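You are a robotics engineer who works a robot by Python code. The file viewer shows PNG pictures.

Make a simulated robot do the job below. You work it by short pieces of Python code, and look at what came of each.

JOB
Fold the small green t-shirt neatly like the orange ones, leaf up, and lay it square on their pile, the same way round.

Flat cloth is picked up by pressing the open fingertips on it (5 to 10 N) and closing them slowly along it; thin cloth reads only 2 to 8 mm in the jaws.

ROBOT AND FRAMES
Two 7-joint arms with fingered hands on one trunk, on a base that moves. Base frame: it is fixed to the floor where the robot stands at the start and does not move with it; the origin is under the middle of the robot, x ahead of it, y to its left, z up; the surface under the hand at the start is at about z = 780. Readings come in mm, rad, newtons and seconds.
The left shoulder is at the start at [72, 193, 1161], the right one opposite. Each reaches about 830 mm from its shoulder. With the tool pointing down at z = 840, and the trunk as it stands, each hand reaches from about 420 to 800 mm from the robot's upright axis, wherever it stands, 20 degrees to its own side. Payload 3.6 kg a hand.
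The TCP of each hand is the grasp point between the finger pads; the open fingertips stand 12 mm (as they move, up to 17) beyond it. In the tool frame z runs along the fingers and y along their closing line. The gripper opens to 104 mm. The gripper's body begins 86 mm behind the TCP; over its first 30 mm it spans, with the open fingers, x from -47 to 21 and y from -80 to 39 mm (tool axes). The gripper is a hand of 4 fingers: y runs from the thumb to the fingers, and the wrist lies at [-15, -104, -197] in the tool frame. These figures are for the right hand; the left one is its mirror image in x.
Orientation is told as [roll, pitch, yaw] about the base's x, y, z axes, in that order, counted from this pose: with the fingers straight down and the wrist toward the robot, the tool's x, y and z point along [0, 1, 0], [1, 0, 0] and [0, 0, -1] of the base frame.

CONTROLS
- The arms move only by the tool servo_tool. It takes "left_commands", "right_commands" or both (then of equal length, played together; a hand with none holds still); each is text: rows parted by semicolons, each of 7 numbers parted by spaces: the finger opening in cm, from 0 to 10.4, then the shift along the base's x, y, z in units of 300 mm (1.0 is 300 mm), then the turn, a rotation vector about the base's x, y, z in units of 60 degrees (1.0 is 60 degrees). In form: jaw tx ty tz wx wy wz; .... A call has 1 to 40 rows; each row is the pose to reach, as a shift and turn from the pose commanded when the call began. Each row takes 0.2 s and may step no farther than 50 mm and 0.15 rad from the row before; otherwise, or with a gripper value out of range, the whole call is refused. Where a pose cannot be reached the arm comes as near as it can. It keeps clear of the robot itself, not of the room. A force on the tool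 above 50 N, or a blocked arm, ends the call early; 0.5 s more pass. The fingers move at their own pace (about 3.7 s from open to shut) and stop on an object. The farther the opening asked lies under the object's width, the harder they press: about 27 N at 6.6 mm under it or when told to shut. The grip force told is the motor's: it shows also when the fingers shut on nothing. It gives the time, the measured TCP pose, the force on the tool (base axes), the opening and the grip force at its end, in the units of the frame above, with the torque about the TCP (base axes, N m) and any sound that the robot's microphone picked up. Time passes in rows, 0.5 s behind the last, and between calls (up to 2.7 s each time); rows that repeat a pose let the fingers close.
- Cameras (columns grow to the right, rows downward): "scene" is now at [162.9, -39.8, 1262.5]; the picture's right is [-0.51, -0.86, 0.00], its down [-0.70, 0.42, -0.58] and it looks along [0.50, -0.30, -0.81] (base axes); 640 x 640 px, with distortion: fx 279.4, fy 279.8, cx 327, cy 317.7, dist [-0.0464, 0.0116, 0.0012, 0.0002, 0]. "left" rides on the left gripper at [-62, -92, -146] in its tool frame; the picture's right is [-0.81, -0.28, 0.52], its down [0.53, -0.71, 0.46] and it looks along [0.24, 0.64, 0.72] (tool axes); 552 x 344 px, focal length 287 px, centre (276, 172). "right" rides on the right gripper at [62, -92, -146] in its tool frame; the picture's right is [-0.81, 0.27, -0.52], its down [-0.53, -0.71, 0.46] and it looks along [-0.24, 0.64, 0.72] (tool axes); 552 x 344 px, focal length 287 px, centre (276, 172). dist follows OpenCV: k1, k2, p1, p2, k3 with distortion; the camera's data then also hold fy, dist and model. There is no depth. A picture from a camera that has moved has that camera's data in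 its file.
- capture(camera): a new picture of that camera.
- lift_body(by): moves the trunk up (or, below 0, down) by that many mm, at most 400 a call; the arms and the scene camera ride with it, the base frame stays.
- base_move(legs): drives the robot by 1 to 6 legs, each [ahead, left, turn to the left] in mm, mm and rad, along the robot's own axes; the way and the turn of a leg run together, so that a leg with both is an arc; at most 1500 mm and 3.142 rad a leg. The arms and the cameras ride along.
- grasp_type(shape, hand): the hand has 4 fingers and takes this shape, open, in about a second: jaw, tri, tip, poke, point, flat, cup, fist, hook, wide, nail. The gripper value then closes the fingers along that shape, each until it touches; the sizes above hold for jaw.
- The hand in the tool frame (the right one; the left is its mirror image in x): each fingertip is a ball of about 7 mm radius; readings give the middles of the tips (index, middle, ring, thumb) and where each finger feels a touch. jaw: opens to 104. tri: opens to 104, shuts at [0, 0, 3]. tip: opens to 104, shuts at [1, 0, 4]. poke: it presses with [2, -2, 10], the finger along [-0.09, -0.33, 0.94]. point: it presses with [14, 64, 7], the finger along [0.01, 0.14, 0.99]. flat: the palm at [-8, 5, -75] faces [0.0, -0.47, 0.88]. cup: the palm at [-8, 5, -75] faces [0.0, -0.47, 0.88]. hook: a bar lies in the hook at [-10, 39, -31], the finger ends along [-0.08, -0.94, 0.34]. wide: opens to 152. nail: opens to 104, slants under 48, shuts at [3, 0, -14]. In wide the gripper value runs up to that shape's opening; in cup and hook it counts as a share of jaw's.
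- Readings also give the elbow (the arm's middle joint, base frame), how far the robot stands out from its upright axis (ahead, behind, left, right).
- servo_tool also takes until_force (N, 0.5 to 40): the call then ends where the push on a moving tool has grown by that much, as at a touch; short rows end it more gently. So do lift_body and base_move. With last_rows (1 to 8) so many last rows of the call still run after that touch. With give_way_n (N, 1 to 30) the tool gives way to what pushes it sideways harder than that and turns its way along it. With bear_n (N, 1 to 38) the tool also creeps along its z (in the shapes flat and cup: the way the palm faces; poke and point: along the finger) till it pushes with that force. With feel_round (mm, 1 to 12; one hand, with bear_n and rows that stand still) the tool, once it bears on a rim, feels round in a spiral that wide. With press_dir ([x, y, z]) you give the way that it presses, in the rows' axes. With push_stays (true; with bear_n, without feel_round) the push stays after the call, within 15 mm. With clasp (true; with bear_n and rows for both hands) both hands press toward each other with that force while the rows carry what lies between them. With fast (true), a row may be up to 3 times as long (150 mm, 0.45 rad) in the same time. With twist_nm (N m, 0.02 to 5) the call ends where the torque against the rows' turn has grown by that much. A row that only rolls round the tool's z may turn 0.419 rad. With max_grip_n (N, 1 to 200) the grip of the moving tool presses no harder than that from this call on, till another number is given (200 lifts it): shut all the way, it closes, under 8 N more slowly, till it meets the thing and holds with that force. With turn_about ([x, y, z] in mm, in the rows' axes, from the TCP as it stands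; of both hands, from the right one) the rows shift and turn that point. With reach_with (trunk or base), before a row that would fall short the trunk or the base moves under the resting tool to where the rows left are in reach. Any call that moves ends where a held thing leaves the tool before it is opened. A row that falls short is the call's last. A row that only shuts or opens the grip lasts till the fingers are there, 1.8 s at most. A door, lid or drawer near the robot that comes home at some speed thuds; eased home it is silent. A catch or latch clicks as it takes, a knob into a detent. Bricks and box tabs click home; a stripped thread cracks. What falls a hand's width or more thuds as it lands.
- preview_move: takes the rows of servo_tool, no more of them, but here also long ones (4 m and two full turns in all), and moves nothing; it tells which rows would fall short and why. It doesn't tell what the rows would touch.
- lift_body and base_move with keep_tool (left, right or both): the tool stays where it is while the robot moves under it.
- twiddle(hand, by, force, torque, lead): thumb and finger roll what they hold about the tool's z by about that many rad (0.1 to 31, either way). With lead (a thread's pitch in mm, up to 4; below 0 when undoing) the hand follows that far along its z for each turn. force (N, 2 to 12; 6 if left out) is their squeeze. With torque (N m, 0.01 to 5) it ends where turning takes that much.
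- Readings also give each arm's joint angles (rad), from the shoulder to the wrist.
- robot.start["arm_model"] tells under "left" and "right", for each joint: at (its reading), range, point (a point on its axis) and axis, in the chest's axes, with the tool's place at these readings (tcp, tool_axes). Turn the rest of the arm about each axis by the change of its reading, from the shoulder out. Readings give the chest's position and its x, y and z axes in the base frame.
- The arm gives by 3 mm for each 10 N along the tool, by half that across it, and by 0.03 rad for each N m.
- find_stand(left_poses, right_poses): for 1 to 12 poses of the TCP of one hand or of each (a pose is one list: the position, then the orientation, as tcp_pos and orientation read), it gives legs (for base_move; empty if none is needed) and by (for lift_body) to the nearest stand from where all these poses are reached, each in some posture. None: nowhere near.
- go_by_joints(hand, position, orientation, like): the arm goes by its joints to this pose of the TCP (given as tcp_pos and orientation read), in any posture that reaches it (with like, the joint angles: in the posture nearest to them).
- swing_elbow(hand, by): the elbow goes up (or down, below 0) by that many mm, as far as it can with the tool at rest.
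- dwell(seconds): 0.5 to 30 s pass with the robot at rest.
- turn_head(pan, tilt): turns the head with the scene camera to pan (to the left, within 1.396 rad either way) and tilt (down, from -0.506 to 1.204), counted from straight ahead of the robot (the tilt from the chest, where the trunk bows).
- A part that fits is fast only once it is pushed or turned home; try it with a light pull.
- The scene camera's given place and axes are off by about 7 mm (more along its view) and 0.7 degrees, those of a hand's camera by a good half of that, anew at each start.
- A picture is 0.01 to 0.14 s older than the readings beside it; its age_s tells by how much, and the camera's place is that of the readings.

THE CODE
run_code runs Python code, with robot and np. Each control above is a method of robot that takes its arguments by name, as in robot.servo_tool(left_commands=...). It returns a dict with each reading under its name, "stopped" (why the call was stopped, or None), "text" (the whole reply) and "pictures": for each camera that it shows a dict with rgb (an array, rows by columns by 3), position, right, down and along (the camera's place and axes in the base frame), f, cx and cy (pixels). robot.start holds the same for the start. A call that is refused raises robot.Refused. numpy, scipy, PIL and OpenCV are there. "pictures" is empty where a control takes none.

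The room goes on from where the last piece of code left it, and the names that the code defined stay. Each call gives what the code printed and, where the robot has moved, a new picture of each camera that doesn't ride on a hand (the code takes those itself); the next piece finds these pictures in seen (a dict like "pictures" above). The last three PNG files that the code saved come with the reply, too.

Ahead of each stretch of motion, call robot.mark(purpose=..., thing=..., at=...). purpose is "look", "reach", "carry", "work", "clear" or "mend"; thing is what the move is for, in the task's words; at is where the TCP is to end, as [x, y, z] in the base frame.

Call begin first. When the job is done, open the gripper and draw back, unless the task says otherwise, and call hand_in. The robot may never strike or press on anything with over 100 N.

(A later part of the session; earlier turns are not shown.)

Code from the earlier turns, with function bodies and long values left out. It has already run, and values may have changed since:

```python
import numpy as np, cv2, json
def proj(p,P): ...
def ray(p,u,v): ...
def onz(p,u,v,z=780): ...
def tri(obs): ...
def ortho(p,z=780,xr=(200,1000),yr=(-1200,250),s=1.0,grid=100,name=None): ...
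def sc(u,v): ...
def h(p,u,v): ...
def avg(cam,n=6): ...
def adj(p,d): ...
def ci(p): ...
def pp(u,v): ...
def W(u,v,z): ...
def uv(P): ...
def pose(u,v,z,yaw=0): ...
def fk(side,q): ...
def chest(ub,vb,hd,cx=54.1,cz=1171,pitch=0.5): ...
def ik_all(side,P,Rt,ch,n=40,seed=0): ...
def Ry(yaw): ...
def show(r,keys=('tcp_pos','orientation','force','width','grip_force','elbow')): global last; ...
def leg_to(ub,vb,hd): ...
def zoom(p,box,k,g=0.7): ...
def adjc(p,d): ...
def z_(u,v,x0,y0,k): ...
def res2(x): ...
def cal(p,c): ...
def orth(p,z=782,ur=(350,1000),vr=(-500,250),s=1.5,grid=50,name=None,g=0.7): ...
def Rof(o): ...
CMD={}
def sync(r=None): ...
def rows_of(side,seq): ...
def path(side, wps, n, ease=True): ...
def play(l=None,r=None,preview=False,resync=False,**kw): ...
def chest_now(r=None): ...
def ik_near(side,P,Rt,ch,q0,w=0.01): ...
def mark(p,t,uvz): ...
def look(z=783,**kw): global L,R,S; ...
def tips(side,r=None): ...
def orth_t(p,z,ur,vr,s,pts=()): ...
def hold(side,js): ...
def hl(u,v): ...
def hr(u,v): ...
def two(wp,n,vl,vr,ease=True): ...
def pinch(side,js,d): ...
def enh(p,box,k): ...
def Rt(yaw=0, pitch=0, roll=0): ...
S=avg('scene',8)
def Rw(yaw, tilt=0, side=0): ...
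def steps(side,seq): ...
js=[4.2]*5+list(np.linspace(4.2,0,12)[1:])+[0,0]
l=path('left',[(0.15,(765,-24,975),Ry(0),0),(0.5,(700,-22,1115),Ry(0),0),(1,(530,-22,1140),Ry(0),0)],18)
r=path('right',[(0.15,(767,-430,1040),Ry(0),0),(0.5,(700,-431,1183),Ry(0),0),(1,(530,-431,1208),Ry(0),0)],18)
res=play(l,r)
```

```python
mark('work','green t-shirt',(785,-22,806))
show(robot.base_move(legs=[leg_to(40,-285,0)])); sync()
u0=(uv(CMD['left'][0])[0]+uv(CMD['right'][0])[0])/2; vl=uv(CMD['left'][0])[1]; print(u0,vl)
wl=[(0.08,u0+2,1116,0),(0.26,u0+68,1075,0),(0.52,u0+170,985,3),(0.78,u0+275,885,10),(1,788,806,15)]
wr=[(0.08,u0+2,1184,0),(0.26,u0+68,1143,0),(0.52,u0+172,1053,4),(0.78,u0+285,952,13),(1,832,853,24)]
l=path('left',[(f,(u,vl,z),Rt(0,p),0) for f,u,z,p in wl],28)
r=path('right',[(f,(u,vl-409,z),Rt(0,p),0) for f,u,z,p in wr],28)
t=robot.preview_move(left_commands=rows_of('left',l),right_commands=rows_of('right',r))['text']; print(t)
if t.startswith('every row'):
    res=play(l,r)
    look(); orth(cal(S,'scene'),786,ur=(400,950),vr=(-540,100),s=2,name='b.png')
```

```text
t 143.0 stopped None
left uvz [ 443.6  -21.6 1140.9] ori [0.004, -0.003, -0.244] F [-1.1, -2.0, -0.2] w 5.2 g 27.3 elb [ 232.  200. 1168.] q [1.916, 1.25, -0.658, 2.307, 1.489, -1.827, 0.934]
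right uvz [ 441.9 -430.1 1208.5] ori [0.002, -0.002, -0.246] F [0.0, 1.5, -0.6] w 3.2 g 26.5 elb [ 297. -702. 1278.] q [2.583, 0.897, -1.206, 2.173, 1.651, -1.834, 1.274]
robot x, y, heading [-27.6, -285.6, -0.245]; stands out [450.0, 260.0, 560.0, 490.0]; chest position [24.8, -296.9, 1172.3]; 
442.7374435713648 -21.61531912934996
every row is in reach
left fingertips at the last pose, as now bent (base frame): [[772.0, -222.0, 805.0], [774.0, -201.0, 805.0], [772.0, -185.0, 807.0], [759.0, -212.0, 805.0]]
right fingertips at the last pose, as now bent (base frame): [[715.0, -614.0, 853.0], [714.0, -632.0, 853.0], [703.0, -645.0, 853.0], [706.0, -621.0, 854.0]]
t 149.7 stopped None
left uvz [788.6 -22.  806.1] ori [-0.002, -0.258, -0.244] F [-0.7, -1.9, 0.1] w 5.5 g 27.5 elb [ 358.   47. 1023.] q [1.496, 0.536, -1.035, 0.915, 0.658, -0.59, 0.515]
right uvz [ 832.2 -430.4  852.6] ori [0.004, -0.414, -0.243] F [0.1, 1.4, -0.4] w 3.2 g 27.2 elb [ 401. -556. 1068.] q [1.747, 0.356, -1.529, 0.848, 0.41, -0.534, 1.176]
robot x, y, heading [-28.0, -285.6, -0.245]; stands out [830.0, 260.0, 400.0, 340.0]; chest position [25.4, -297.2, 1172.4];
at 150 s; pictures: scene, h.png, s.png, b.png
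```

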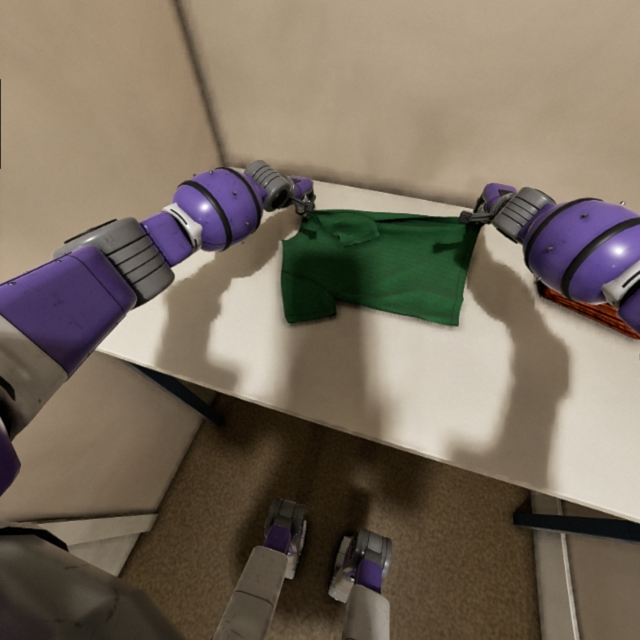

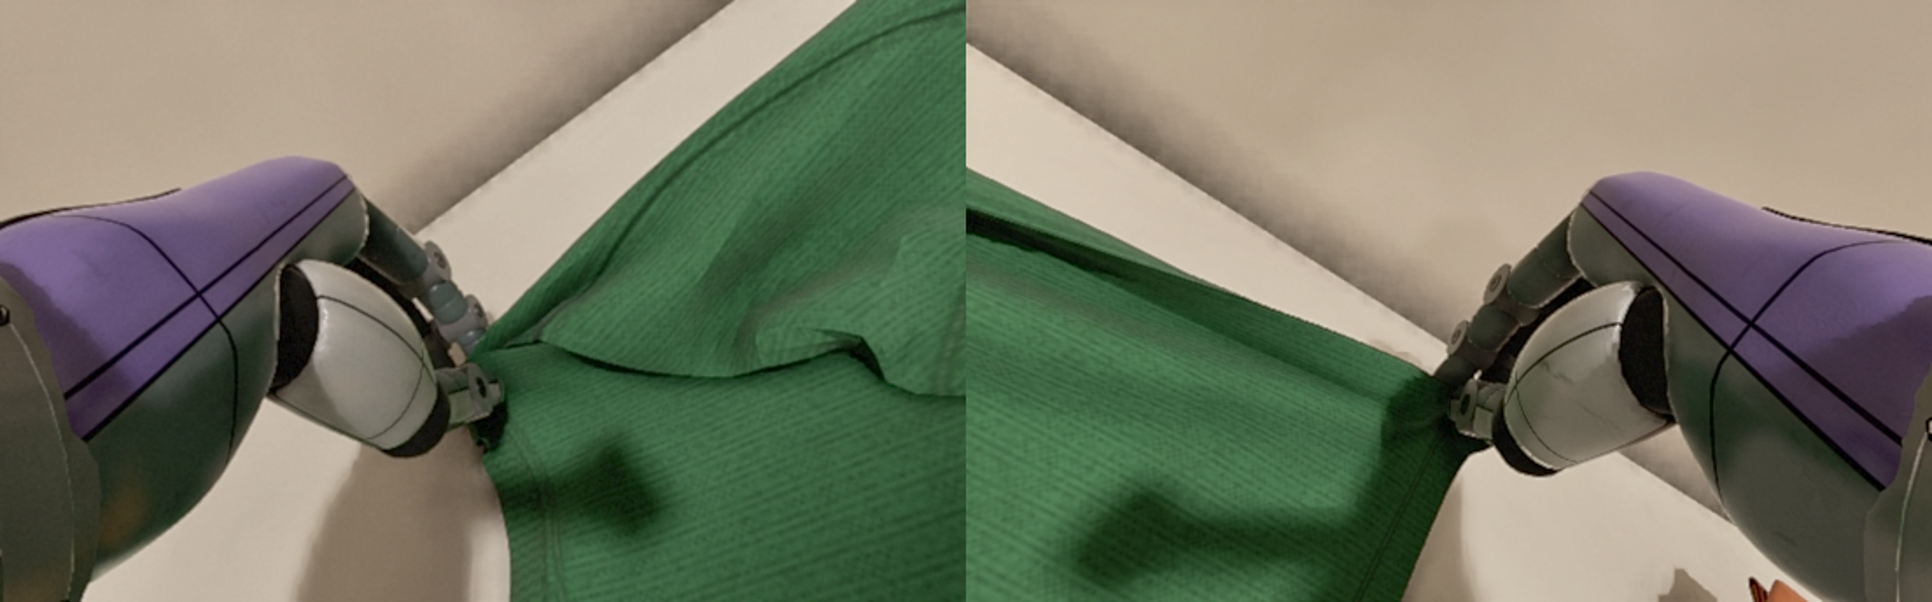

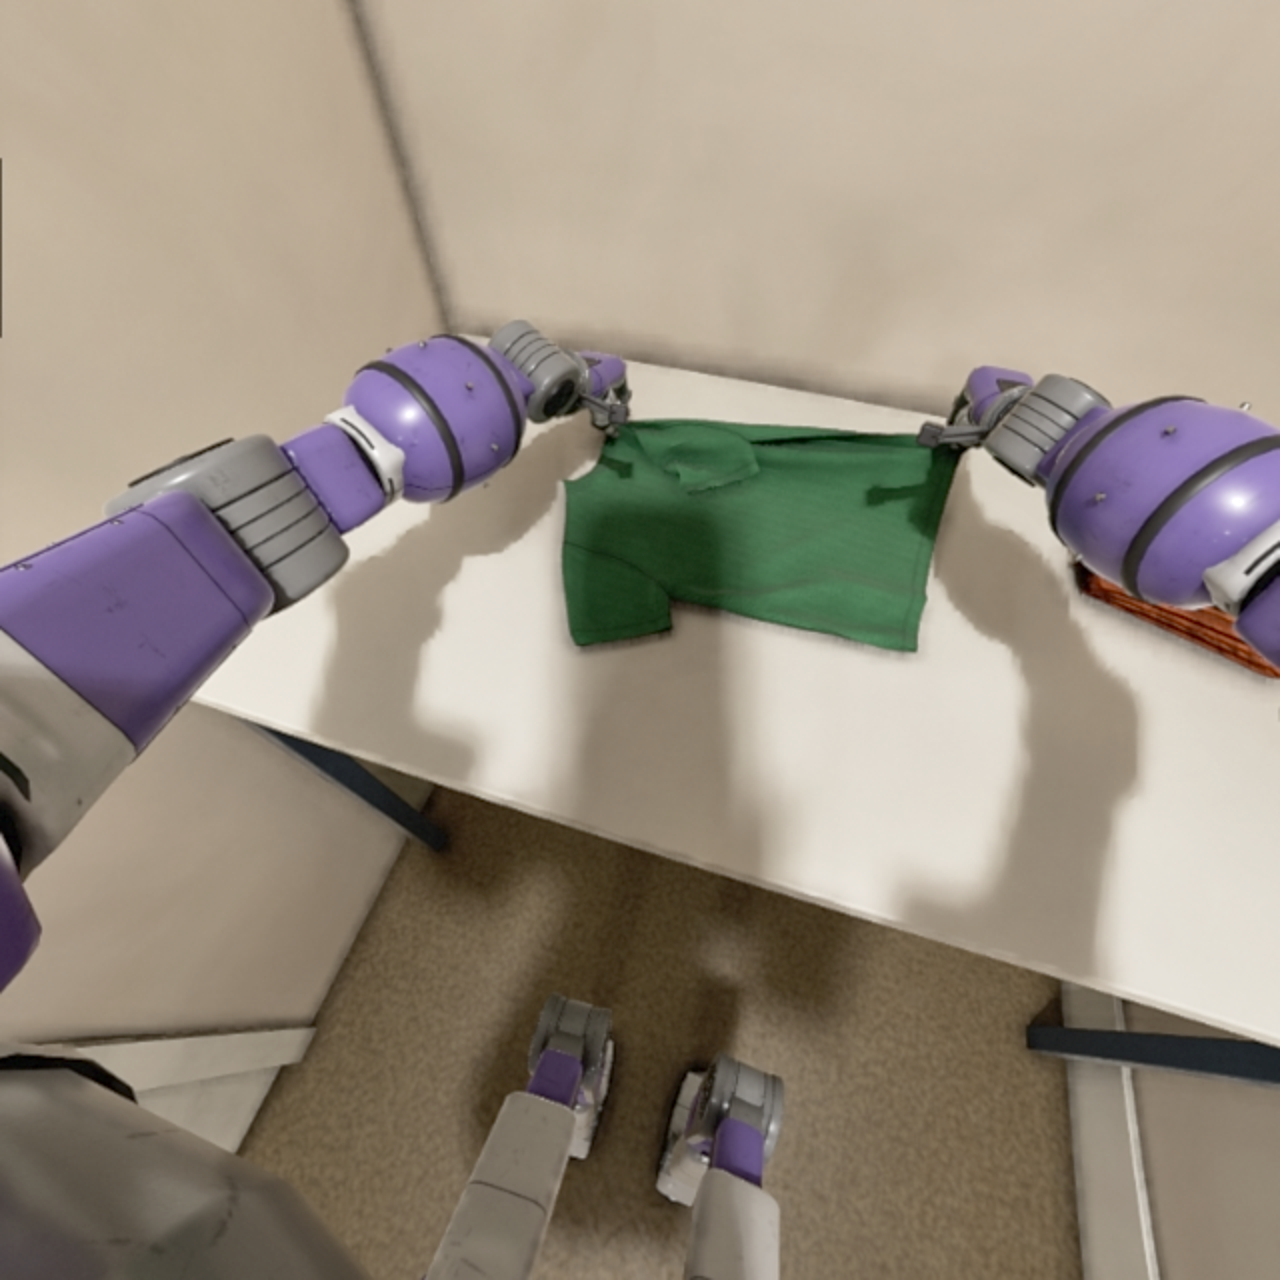

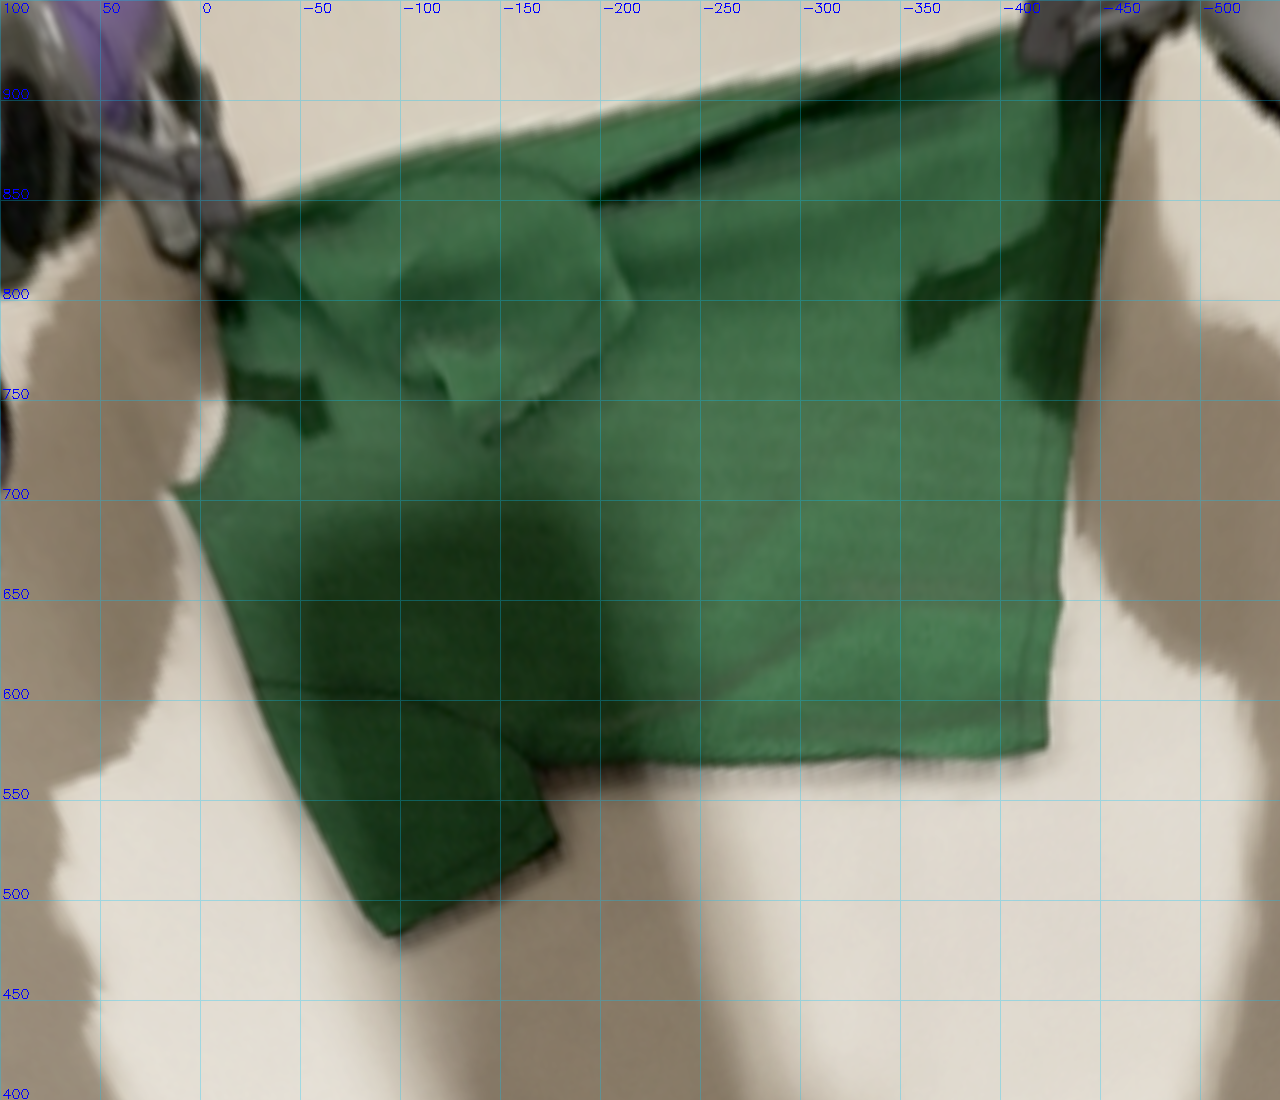

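```python
mark('work','green t-shirt',(772,-434,806))
r=path('right',[(0.5,(797,-433,842),Rt(0,19),0),(1,(772,-434,806),Rt(0,15),0)],8)
res=play(None,r)
look(); orth(cal(S,'scene'),800,ur=(400,950),vr=(-540,100),s=2,name='b.png')
```

```text
t 152.0 stopped None
left uvz [788.8 -22.  805.8] ori [-0.002, -0.258, -0.244] F [-0.9, -1.9, -0.3] w 5.5 g 27.3 elb [ 358.   47. 1022.] q [1.496, 0.536, -1.035, 0.915, 0.658, -0.59, 0.515]
right uvz [ 772.8 -434.4  805.4] ori [0.0, -0.258, -0.243] F [0.7, 1.3, -0.2] w 3.2 g 27.1 elb [ 386. -592. 1060.] q [1.709, 0.475, -1.576, 1.087, 0.497, -0.675, 1.175]
robot x, y, heading [-27.9, -285.5, -0.245]; stands out [790.0, 260.0, 400.0, 370.0]; chest position [25.6, -297.2, 1172.1];
at 152 s; pictures: scene, h.png, s.png, b.png
```

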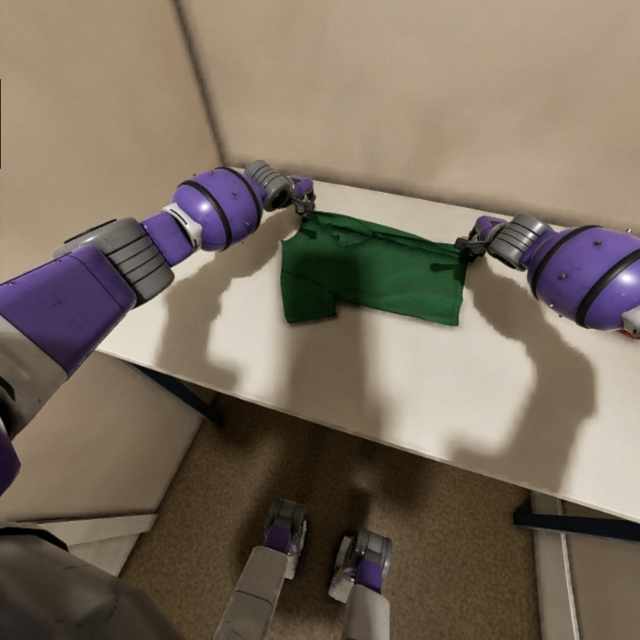

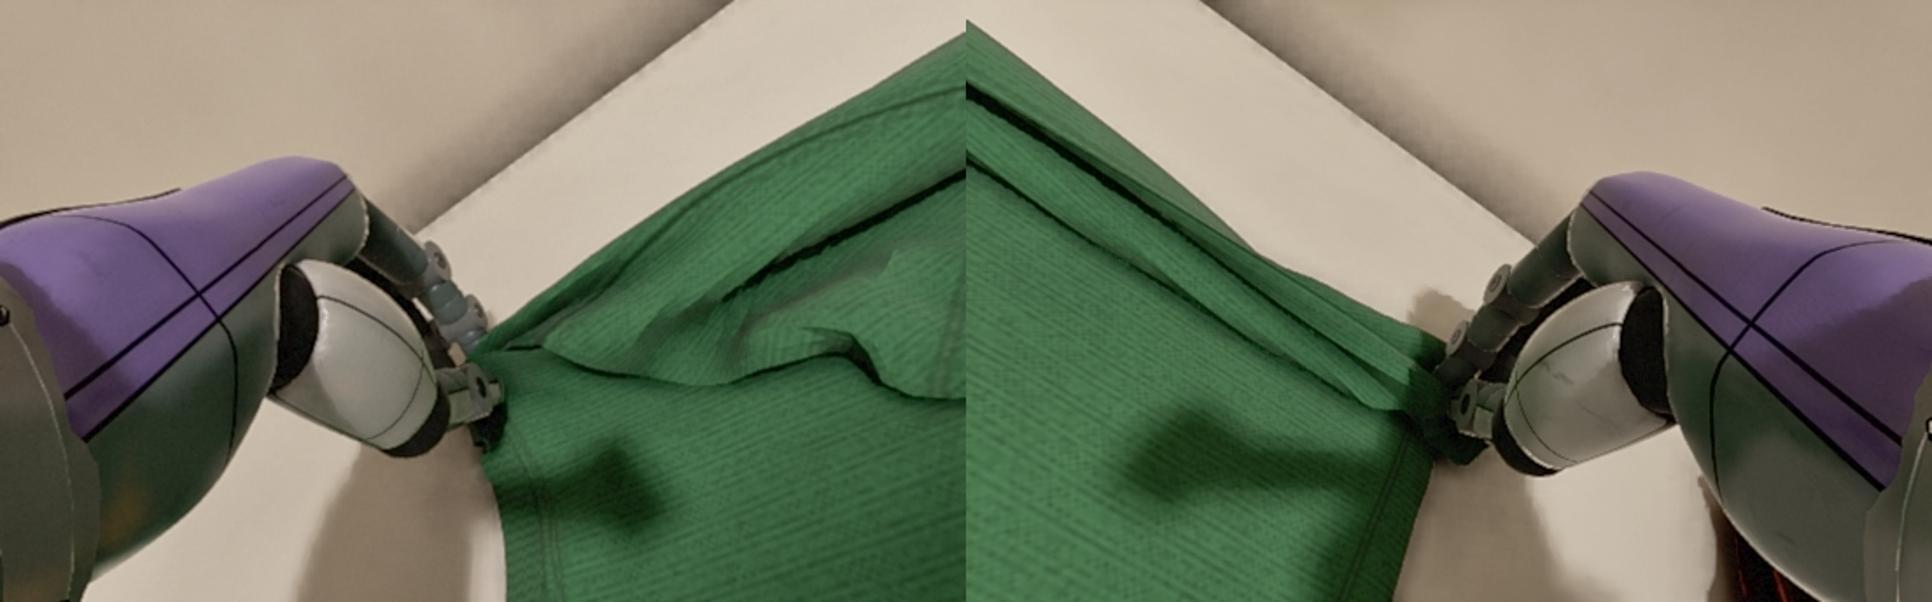

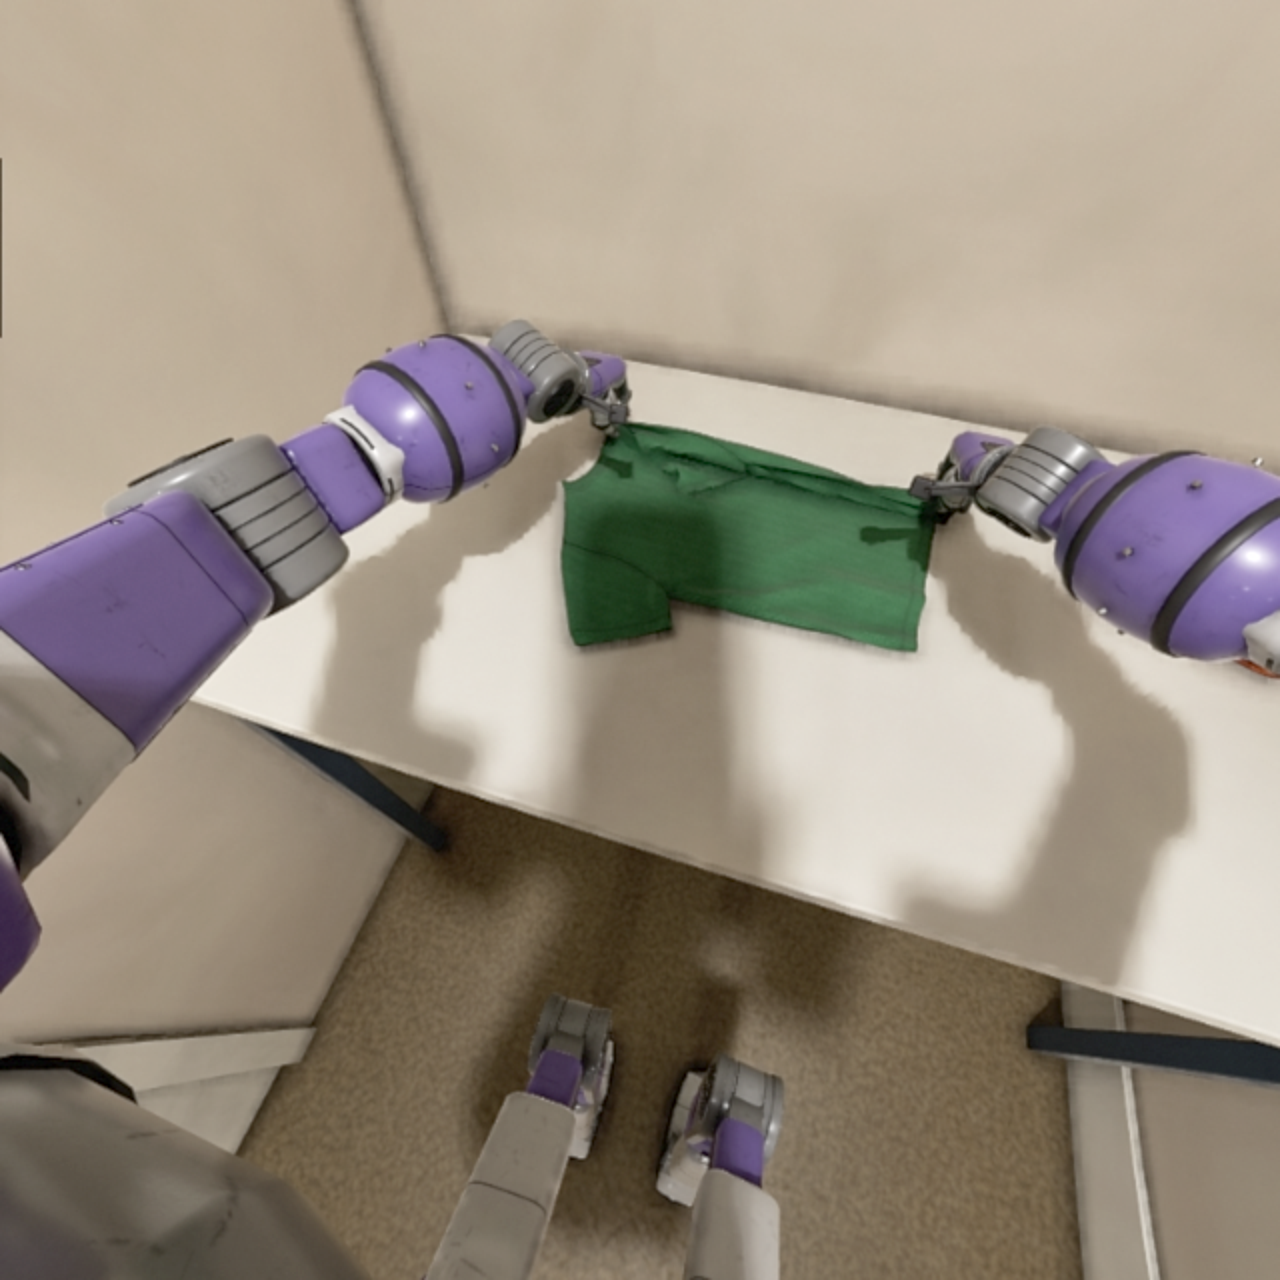

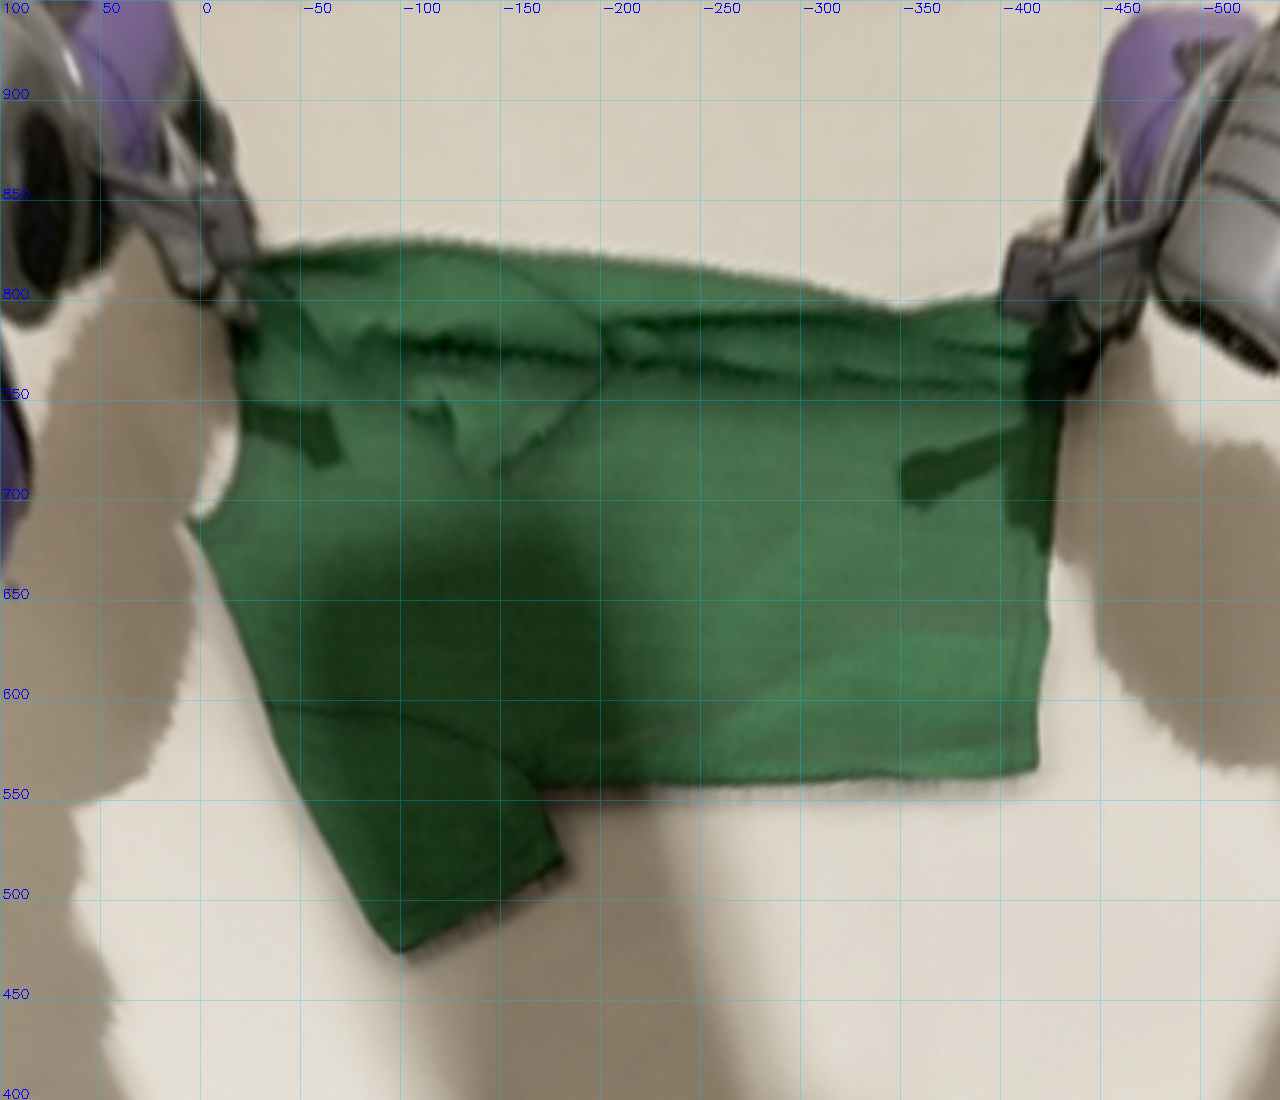

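```python
mark('work','green t-shirt',(790,-434,806))
l=path('left',[(0.2,(772,-22,832),Rt(0,15),0),(0.5,(730,-22,826),Rt(0,15),0)],7,ease=False) if False else None
l=path('left',[(0.4,(770,-22,832),Rt(0,15),0),(1,(728,-22,824),Rt(0,15),0)],7)
r=path('right',[(0.4,(752,-434,834),Rt(0,15),0),(1,(698,-433,824),Rt(0,15),0)],7)
res=play(l,r)
look(); enh(avg('scene'),(265,190,495,340),7).save('b.png')
```

```text
t 154.0 stopped None
left uvz [729.3 -22.7 824. ] ori [-0.002, -0.258, -0.243] F [-0.8, -0.6, 0.0] w 5.5 g 27.0 elb [ 311.  103. 1014.] q [1.358, 0.74, -0.977, 1.365, 0.513, -0.763, 0.73]
right uvz [ 698.7 -433.4  823.6] ori [0.0, -0.258, -0.243] F [0.5, 1.3, -0.4] w 3.2 g 27.0 elb [ 356. -649. 1069.] q [1.702, 0.686, -1.597, 1.559, 0.365, -0.901, 1.36]
robot x, y, heading [-27.9, -285.6, -0.245]; stands out [730.0, 260.0, 460.0, 430.0]; chest position [25.7, -297.2, 1172.4];
at 154 s; pictures: scene, h.png, s.png, b.png
```

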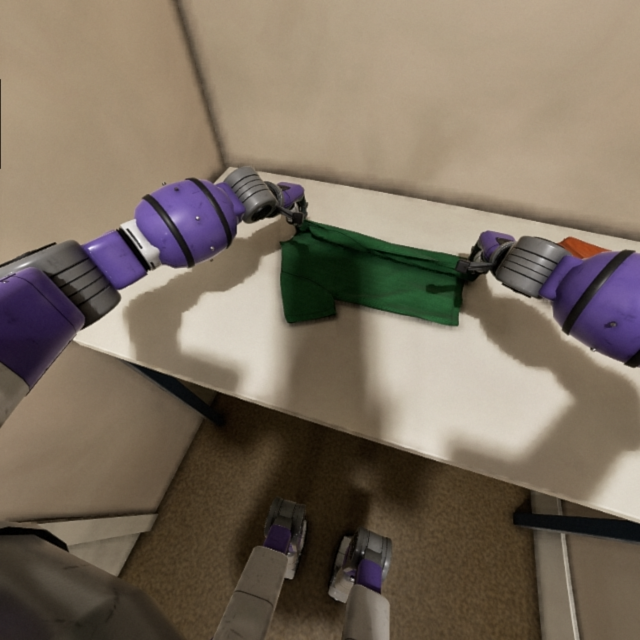

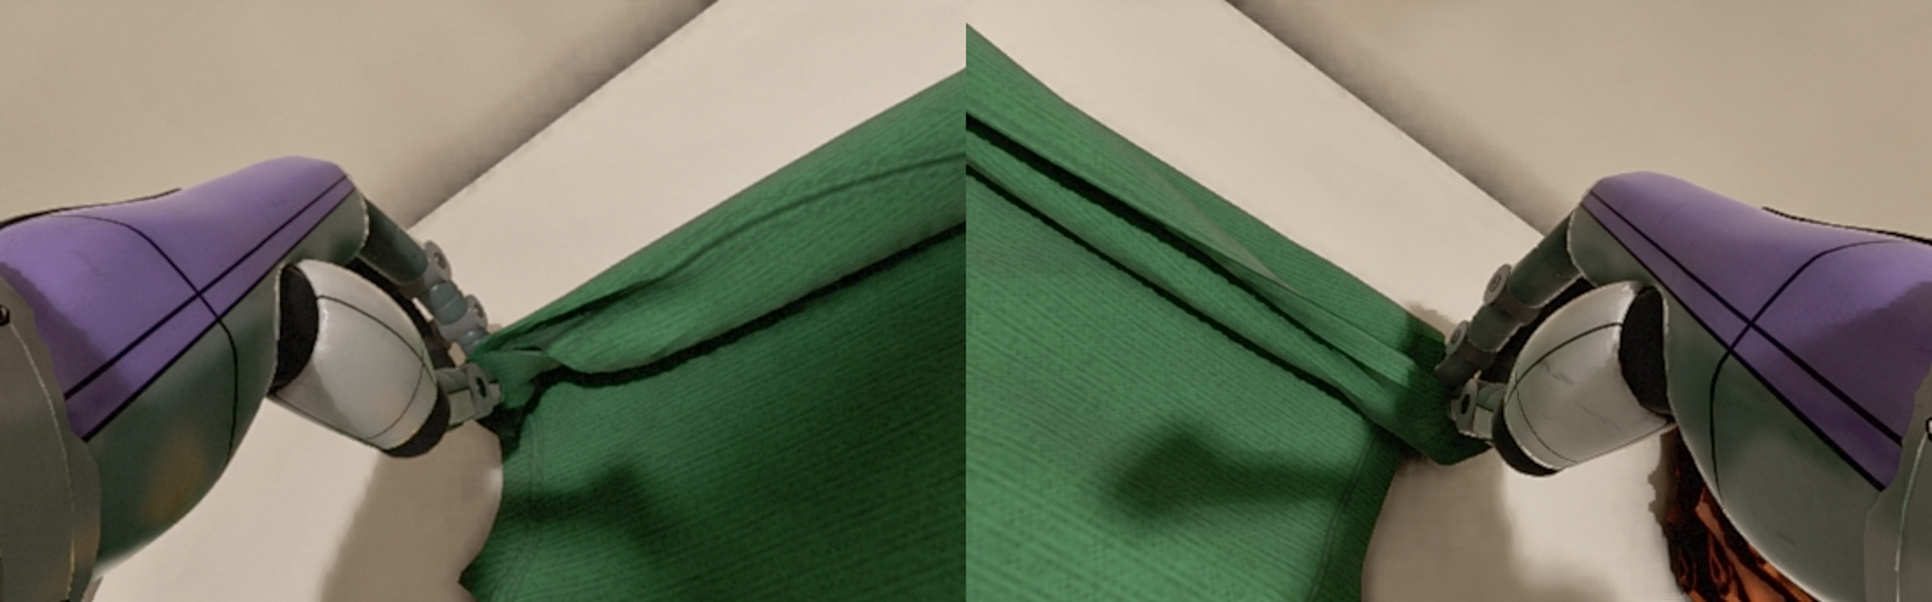

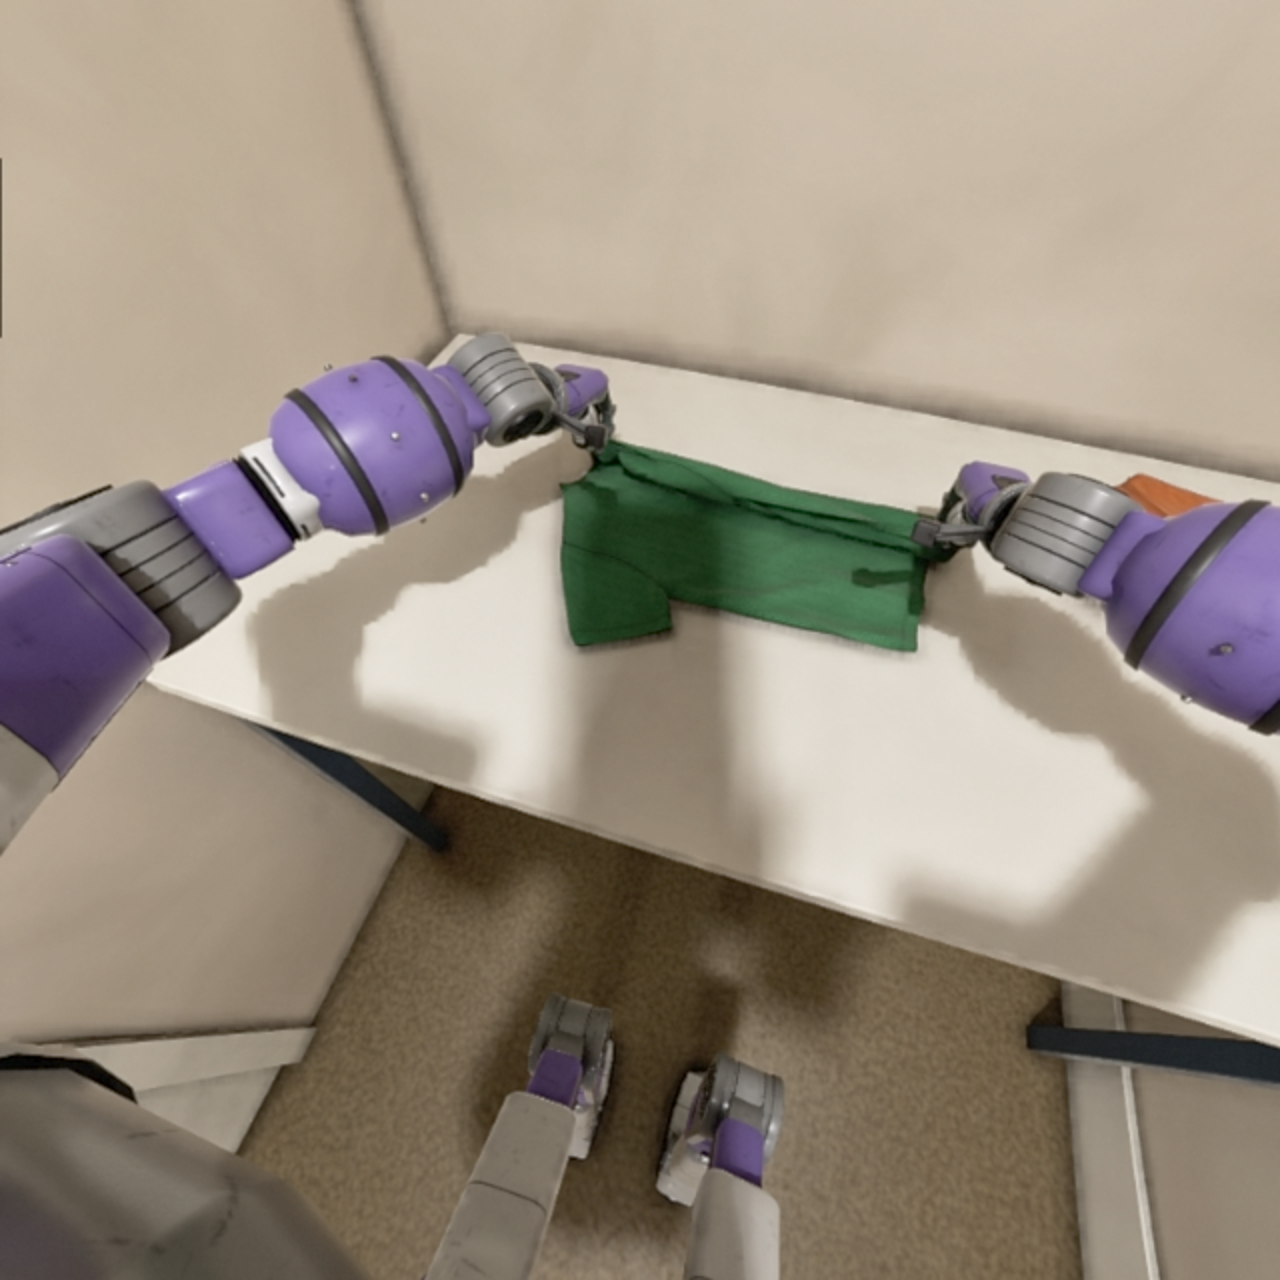

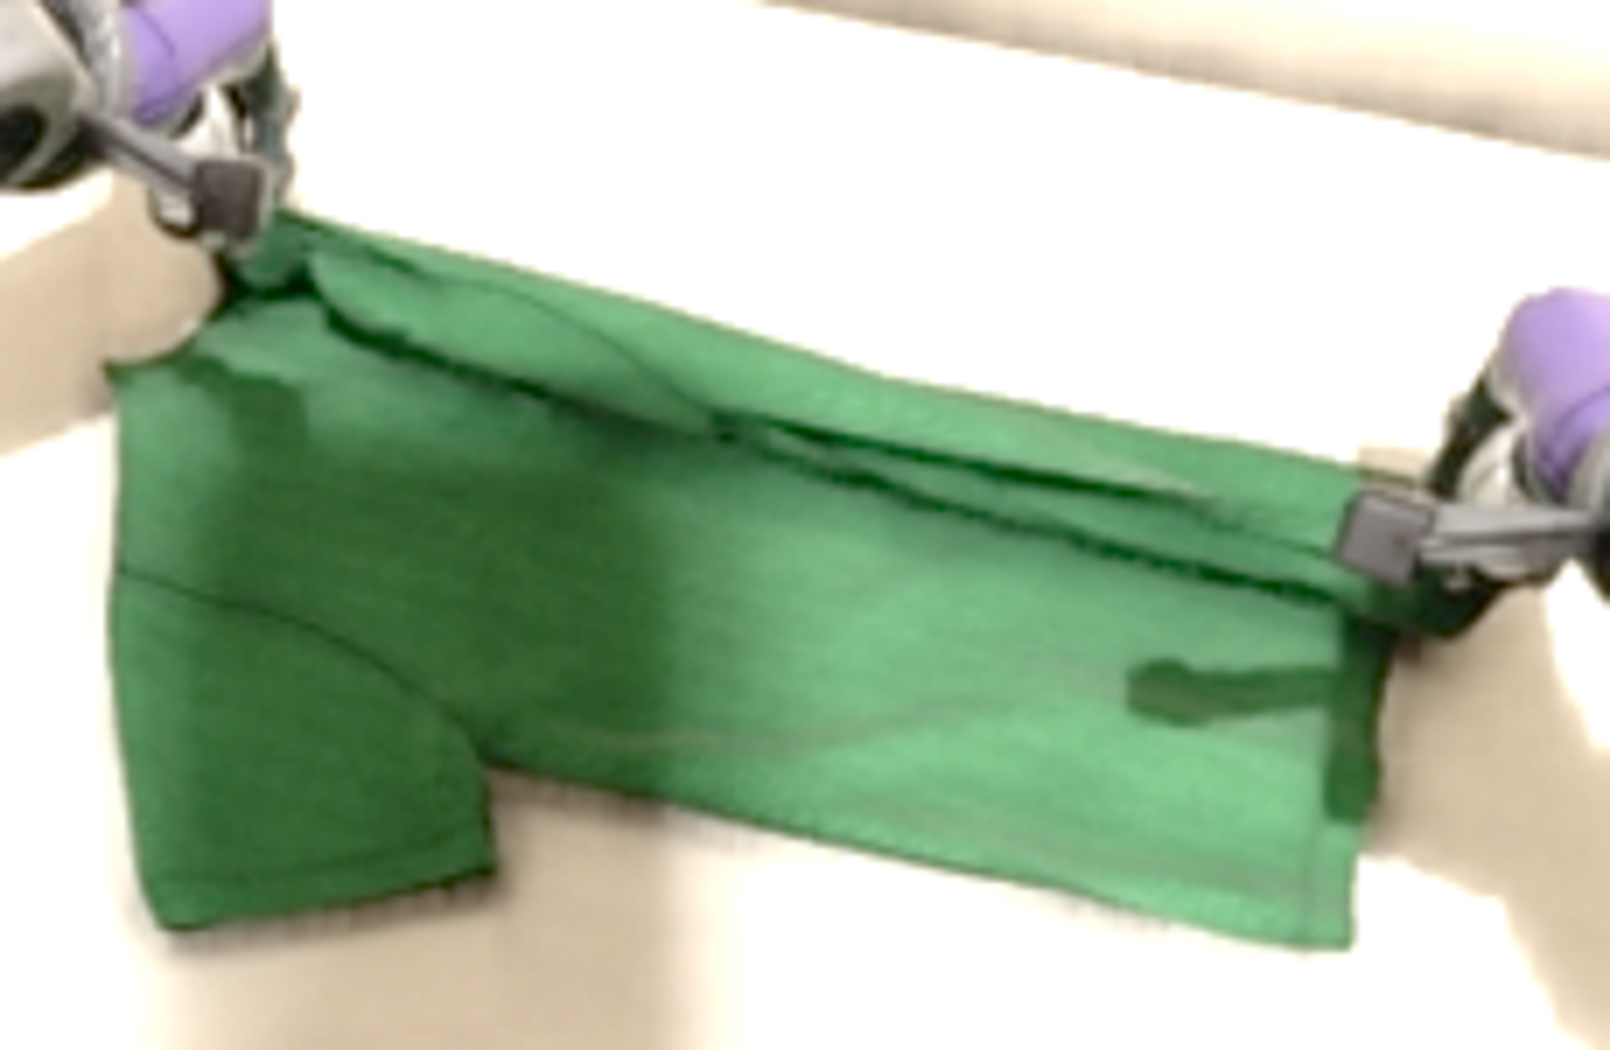

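```python
mark('mend','green t-shirt',(791,-22,805))
P15=Rt(0,15)
l=path('left',[(0.16,(705,-22,890),Rt(0,10),0),(0.32,(650,-22,938),Rt(0,6),0),(0.62,(735,-22,858),Rt(0,12),0),(0.75,(755,-22,838),P15,0),(0.9,(780,-22,815),P15,0),(1,(791,-22,805),P15,0)],26,ease=False)
r=path('right',[(0.16,(720,-431,900),Rt(0,12),0),(0.32,(715,-429,953),Rt(0,10),0),(0.62,(812,-428,865),Rt(0,21),0),(0.75,(830,-428,842),Rt(0,23),0),(0.9,(805,-431,822),Rt(0,18),0),(1,(790,-433,806),P15,0)],26,ease=False)
print(steps('left',l),steps('right',r))
t=robot.preview_move(left_commands=rows_of('left',l),right_commands=rows_of('right',r))['text']; print(t)
if t.startswith('every row'):
    res=play(l,r)
    look(); enh(avg('scene'),(265,190,495,340),7).save('b.png')
```

```text
(np.float64(23.03041210906888), 0.02261356037687319) (np.float64(22.7010241517697), 0.03368203547604328)
every row is in reach
left fingertips at the last pose, as now bent (base frame): [[775.0, -223.0, 804.0], [776.0, -204.0, 804.0], [775.0, -187.0, 806.0], [761.0, -214.0, 804.0]]
right fingertips at the last pose, as now bent (base frame): [[674.0, -607.0, 805.0], [673.0, -624.0, 804.0], [661.0, -638.0, 807.0], [665.0, -614.0, 807.0]]
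t 159.8 stopped None
left uvz [791.9 -22.2 804.3] ori [0.0, -0.258, -0.246] F [0.1, -1.0, -0.3] w 5.5 g 27.0 elb [ 360.   43. 1022.] q [1.496, 0.515, -1.018, 0.88, 0.667, -0.579, 0.48]
right uvz [ 790.8 -432.7  805.7] ori [-0.002, -0.258, -0.243] F [0.2, 1.3, -0.2] w 3.2 g 27.8 elb [ 395. -571. 1062.] q [1.724, 0.405, -1.588, 0.946, 0.565, -0.614, 1.11]
robot x, y, heading [-27.9, -285.5, -0.245]; stands out [790.0, 260.0, 400.0, 350.0]; chest position [25.5, -297.0, 1172.5];
at 160 s; pictures: scene, h.png, s.png, b.png
```

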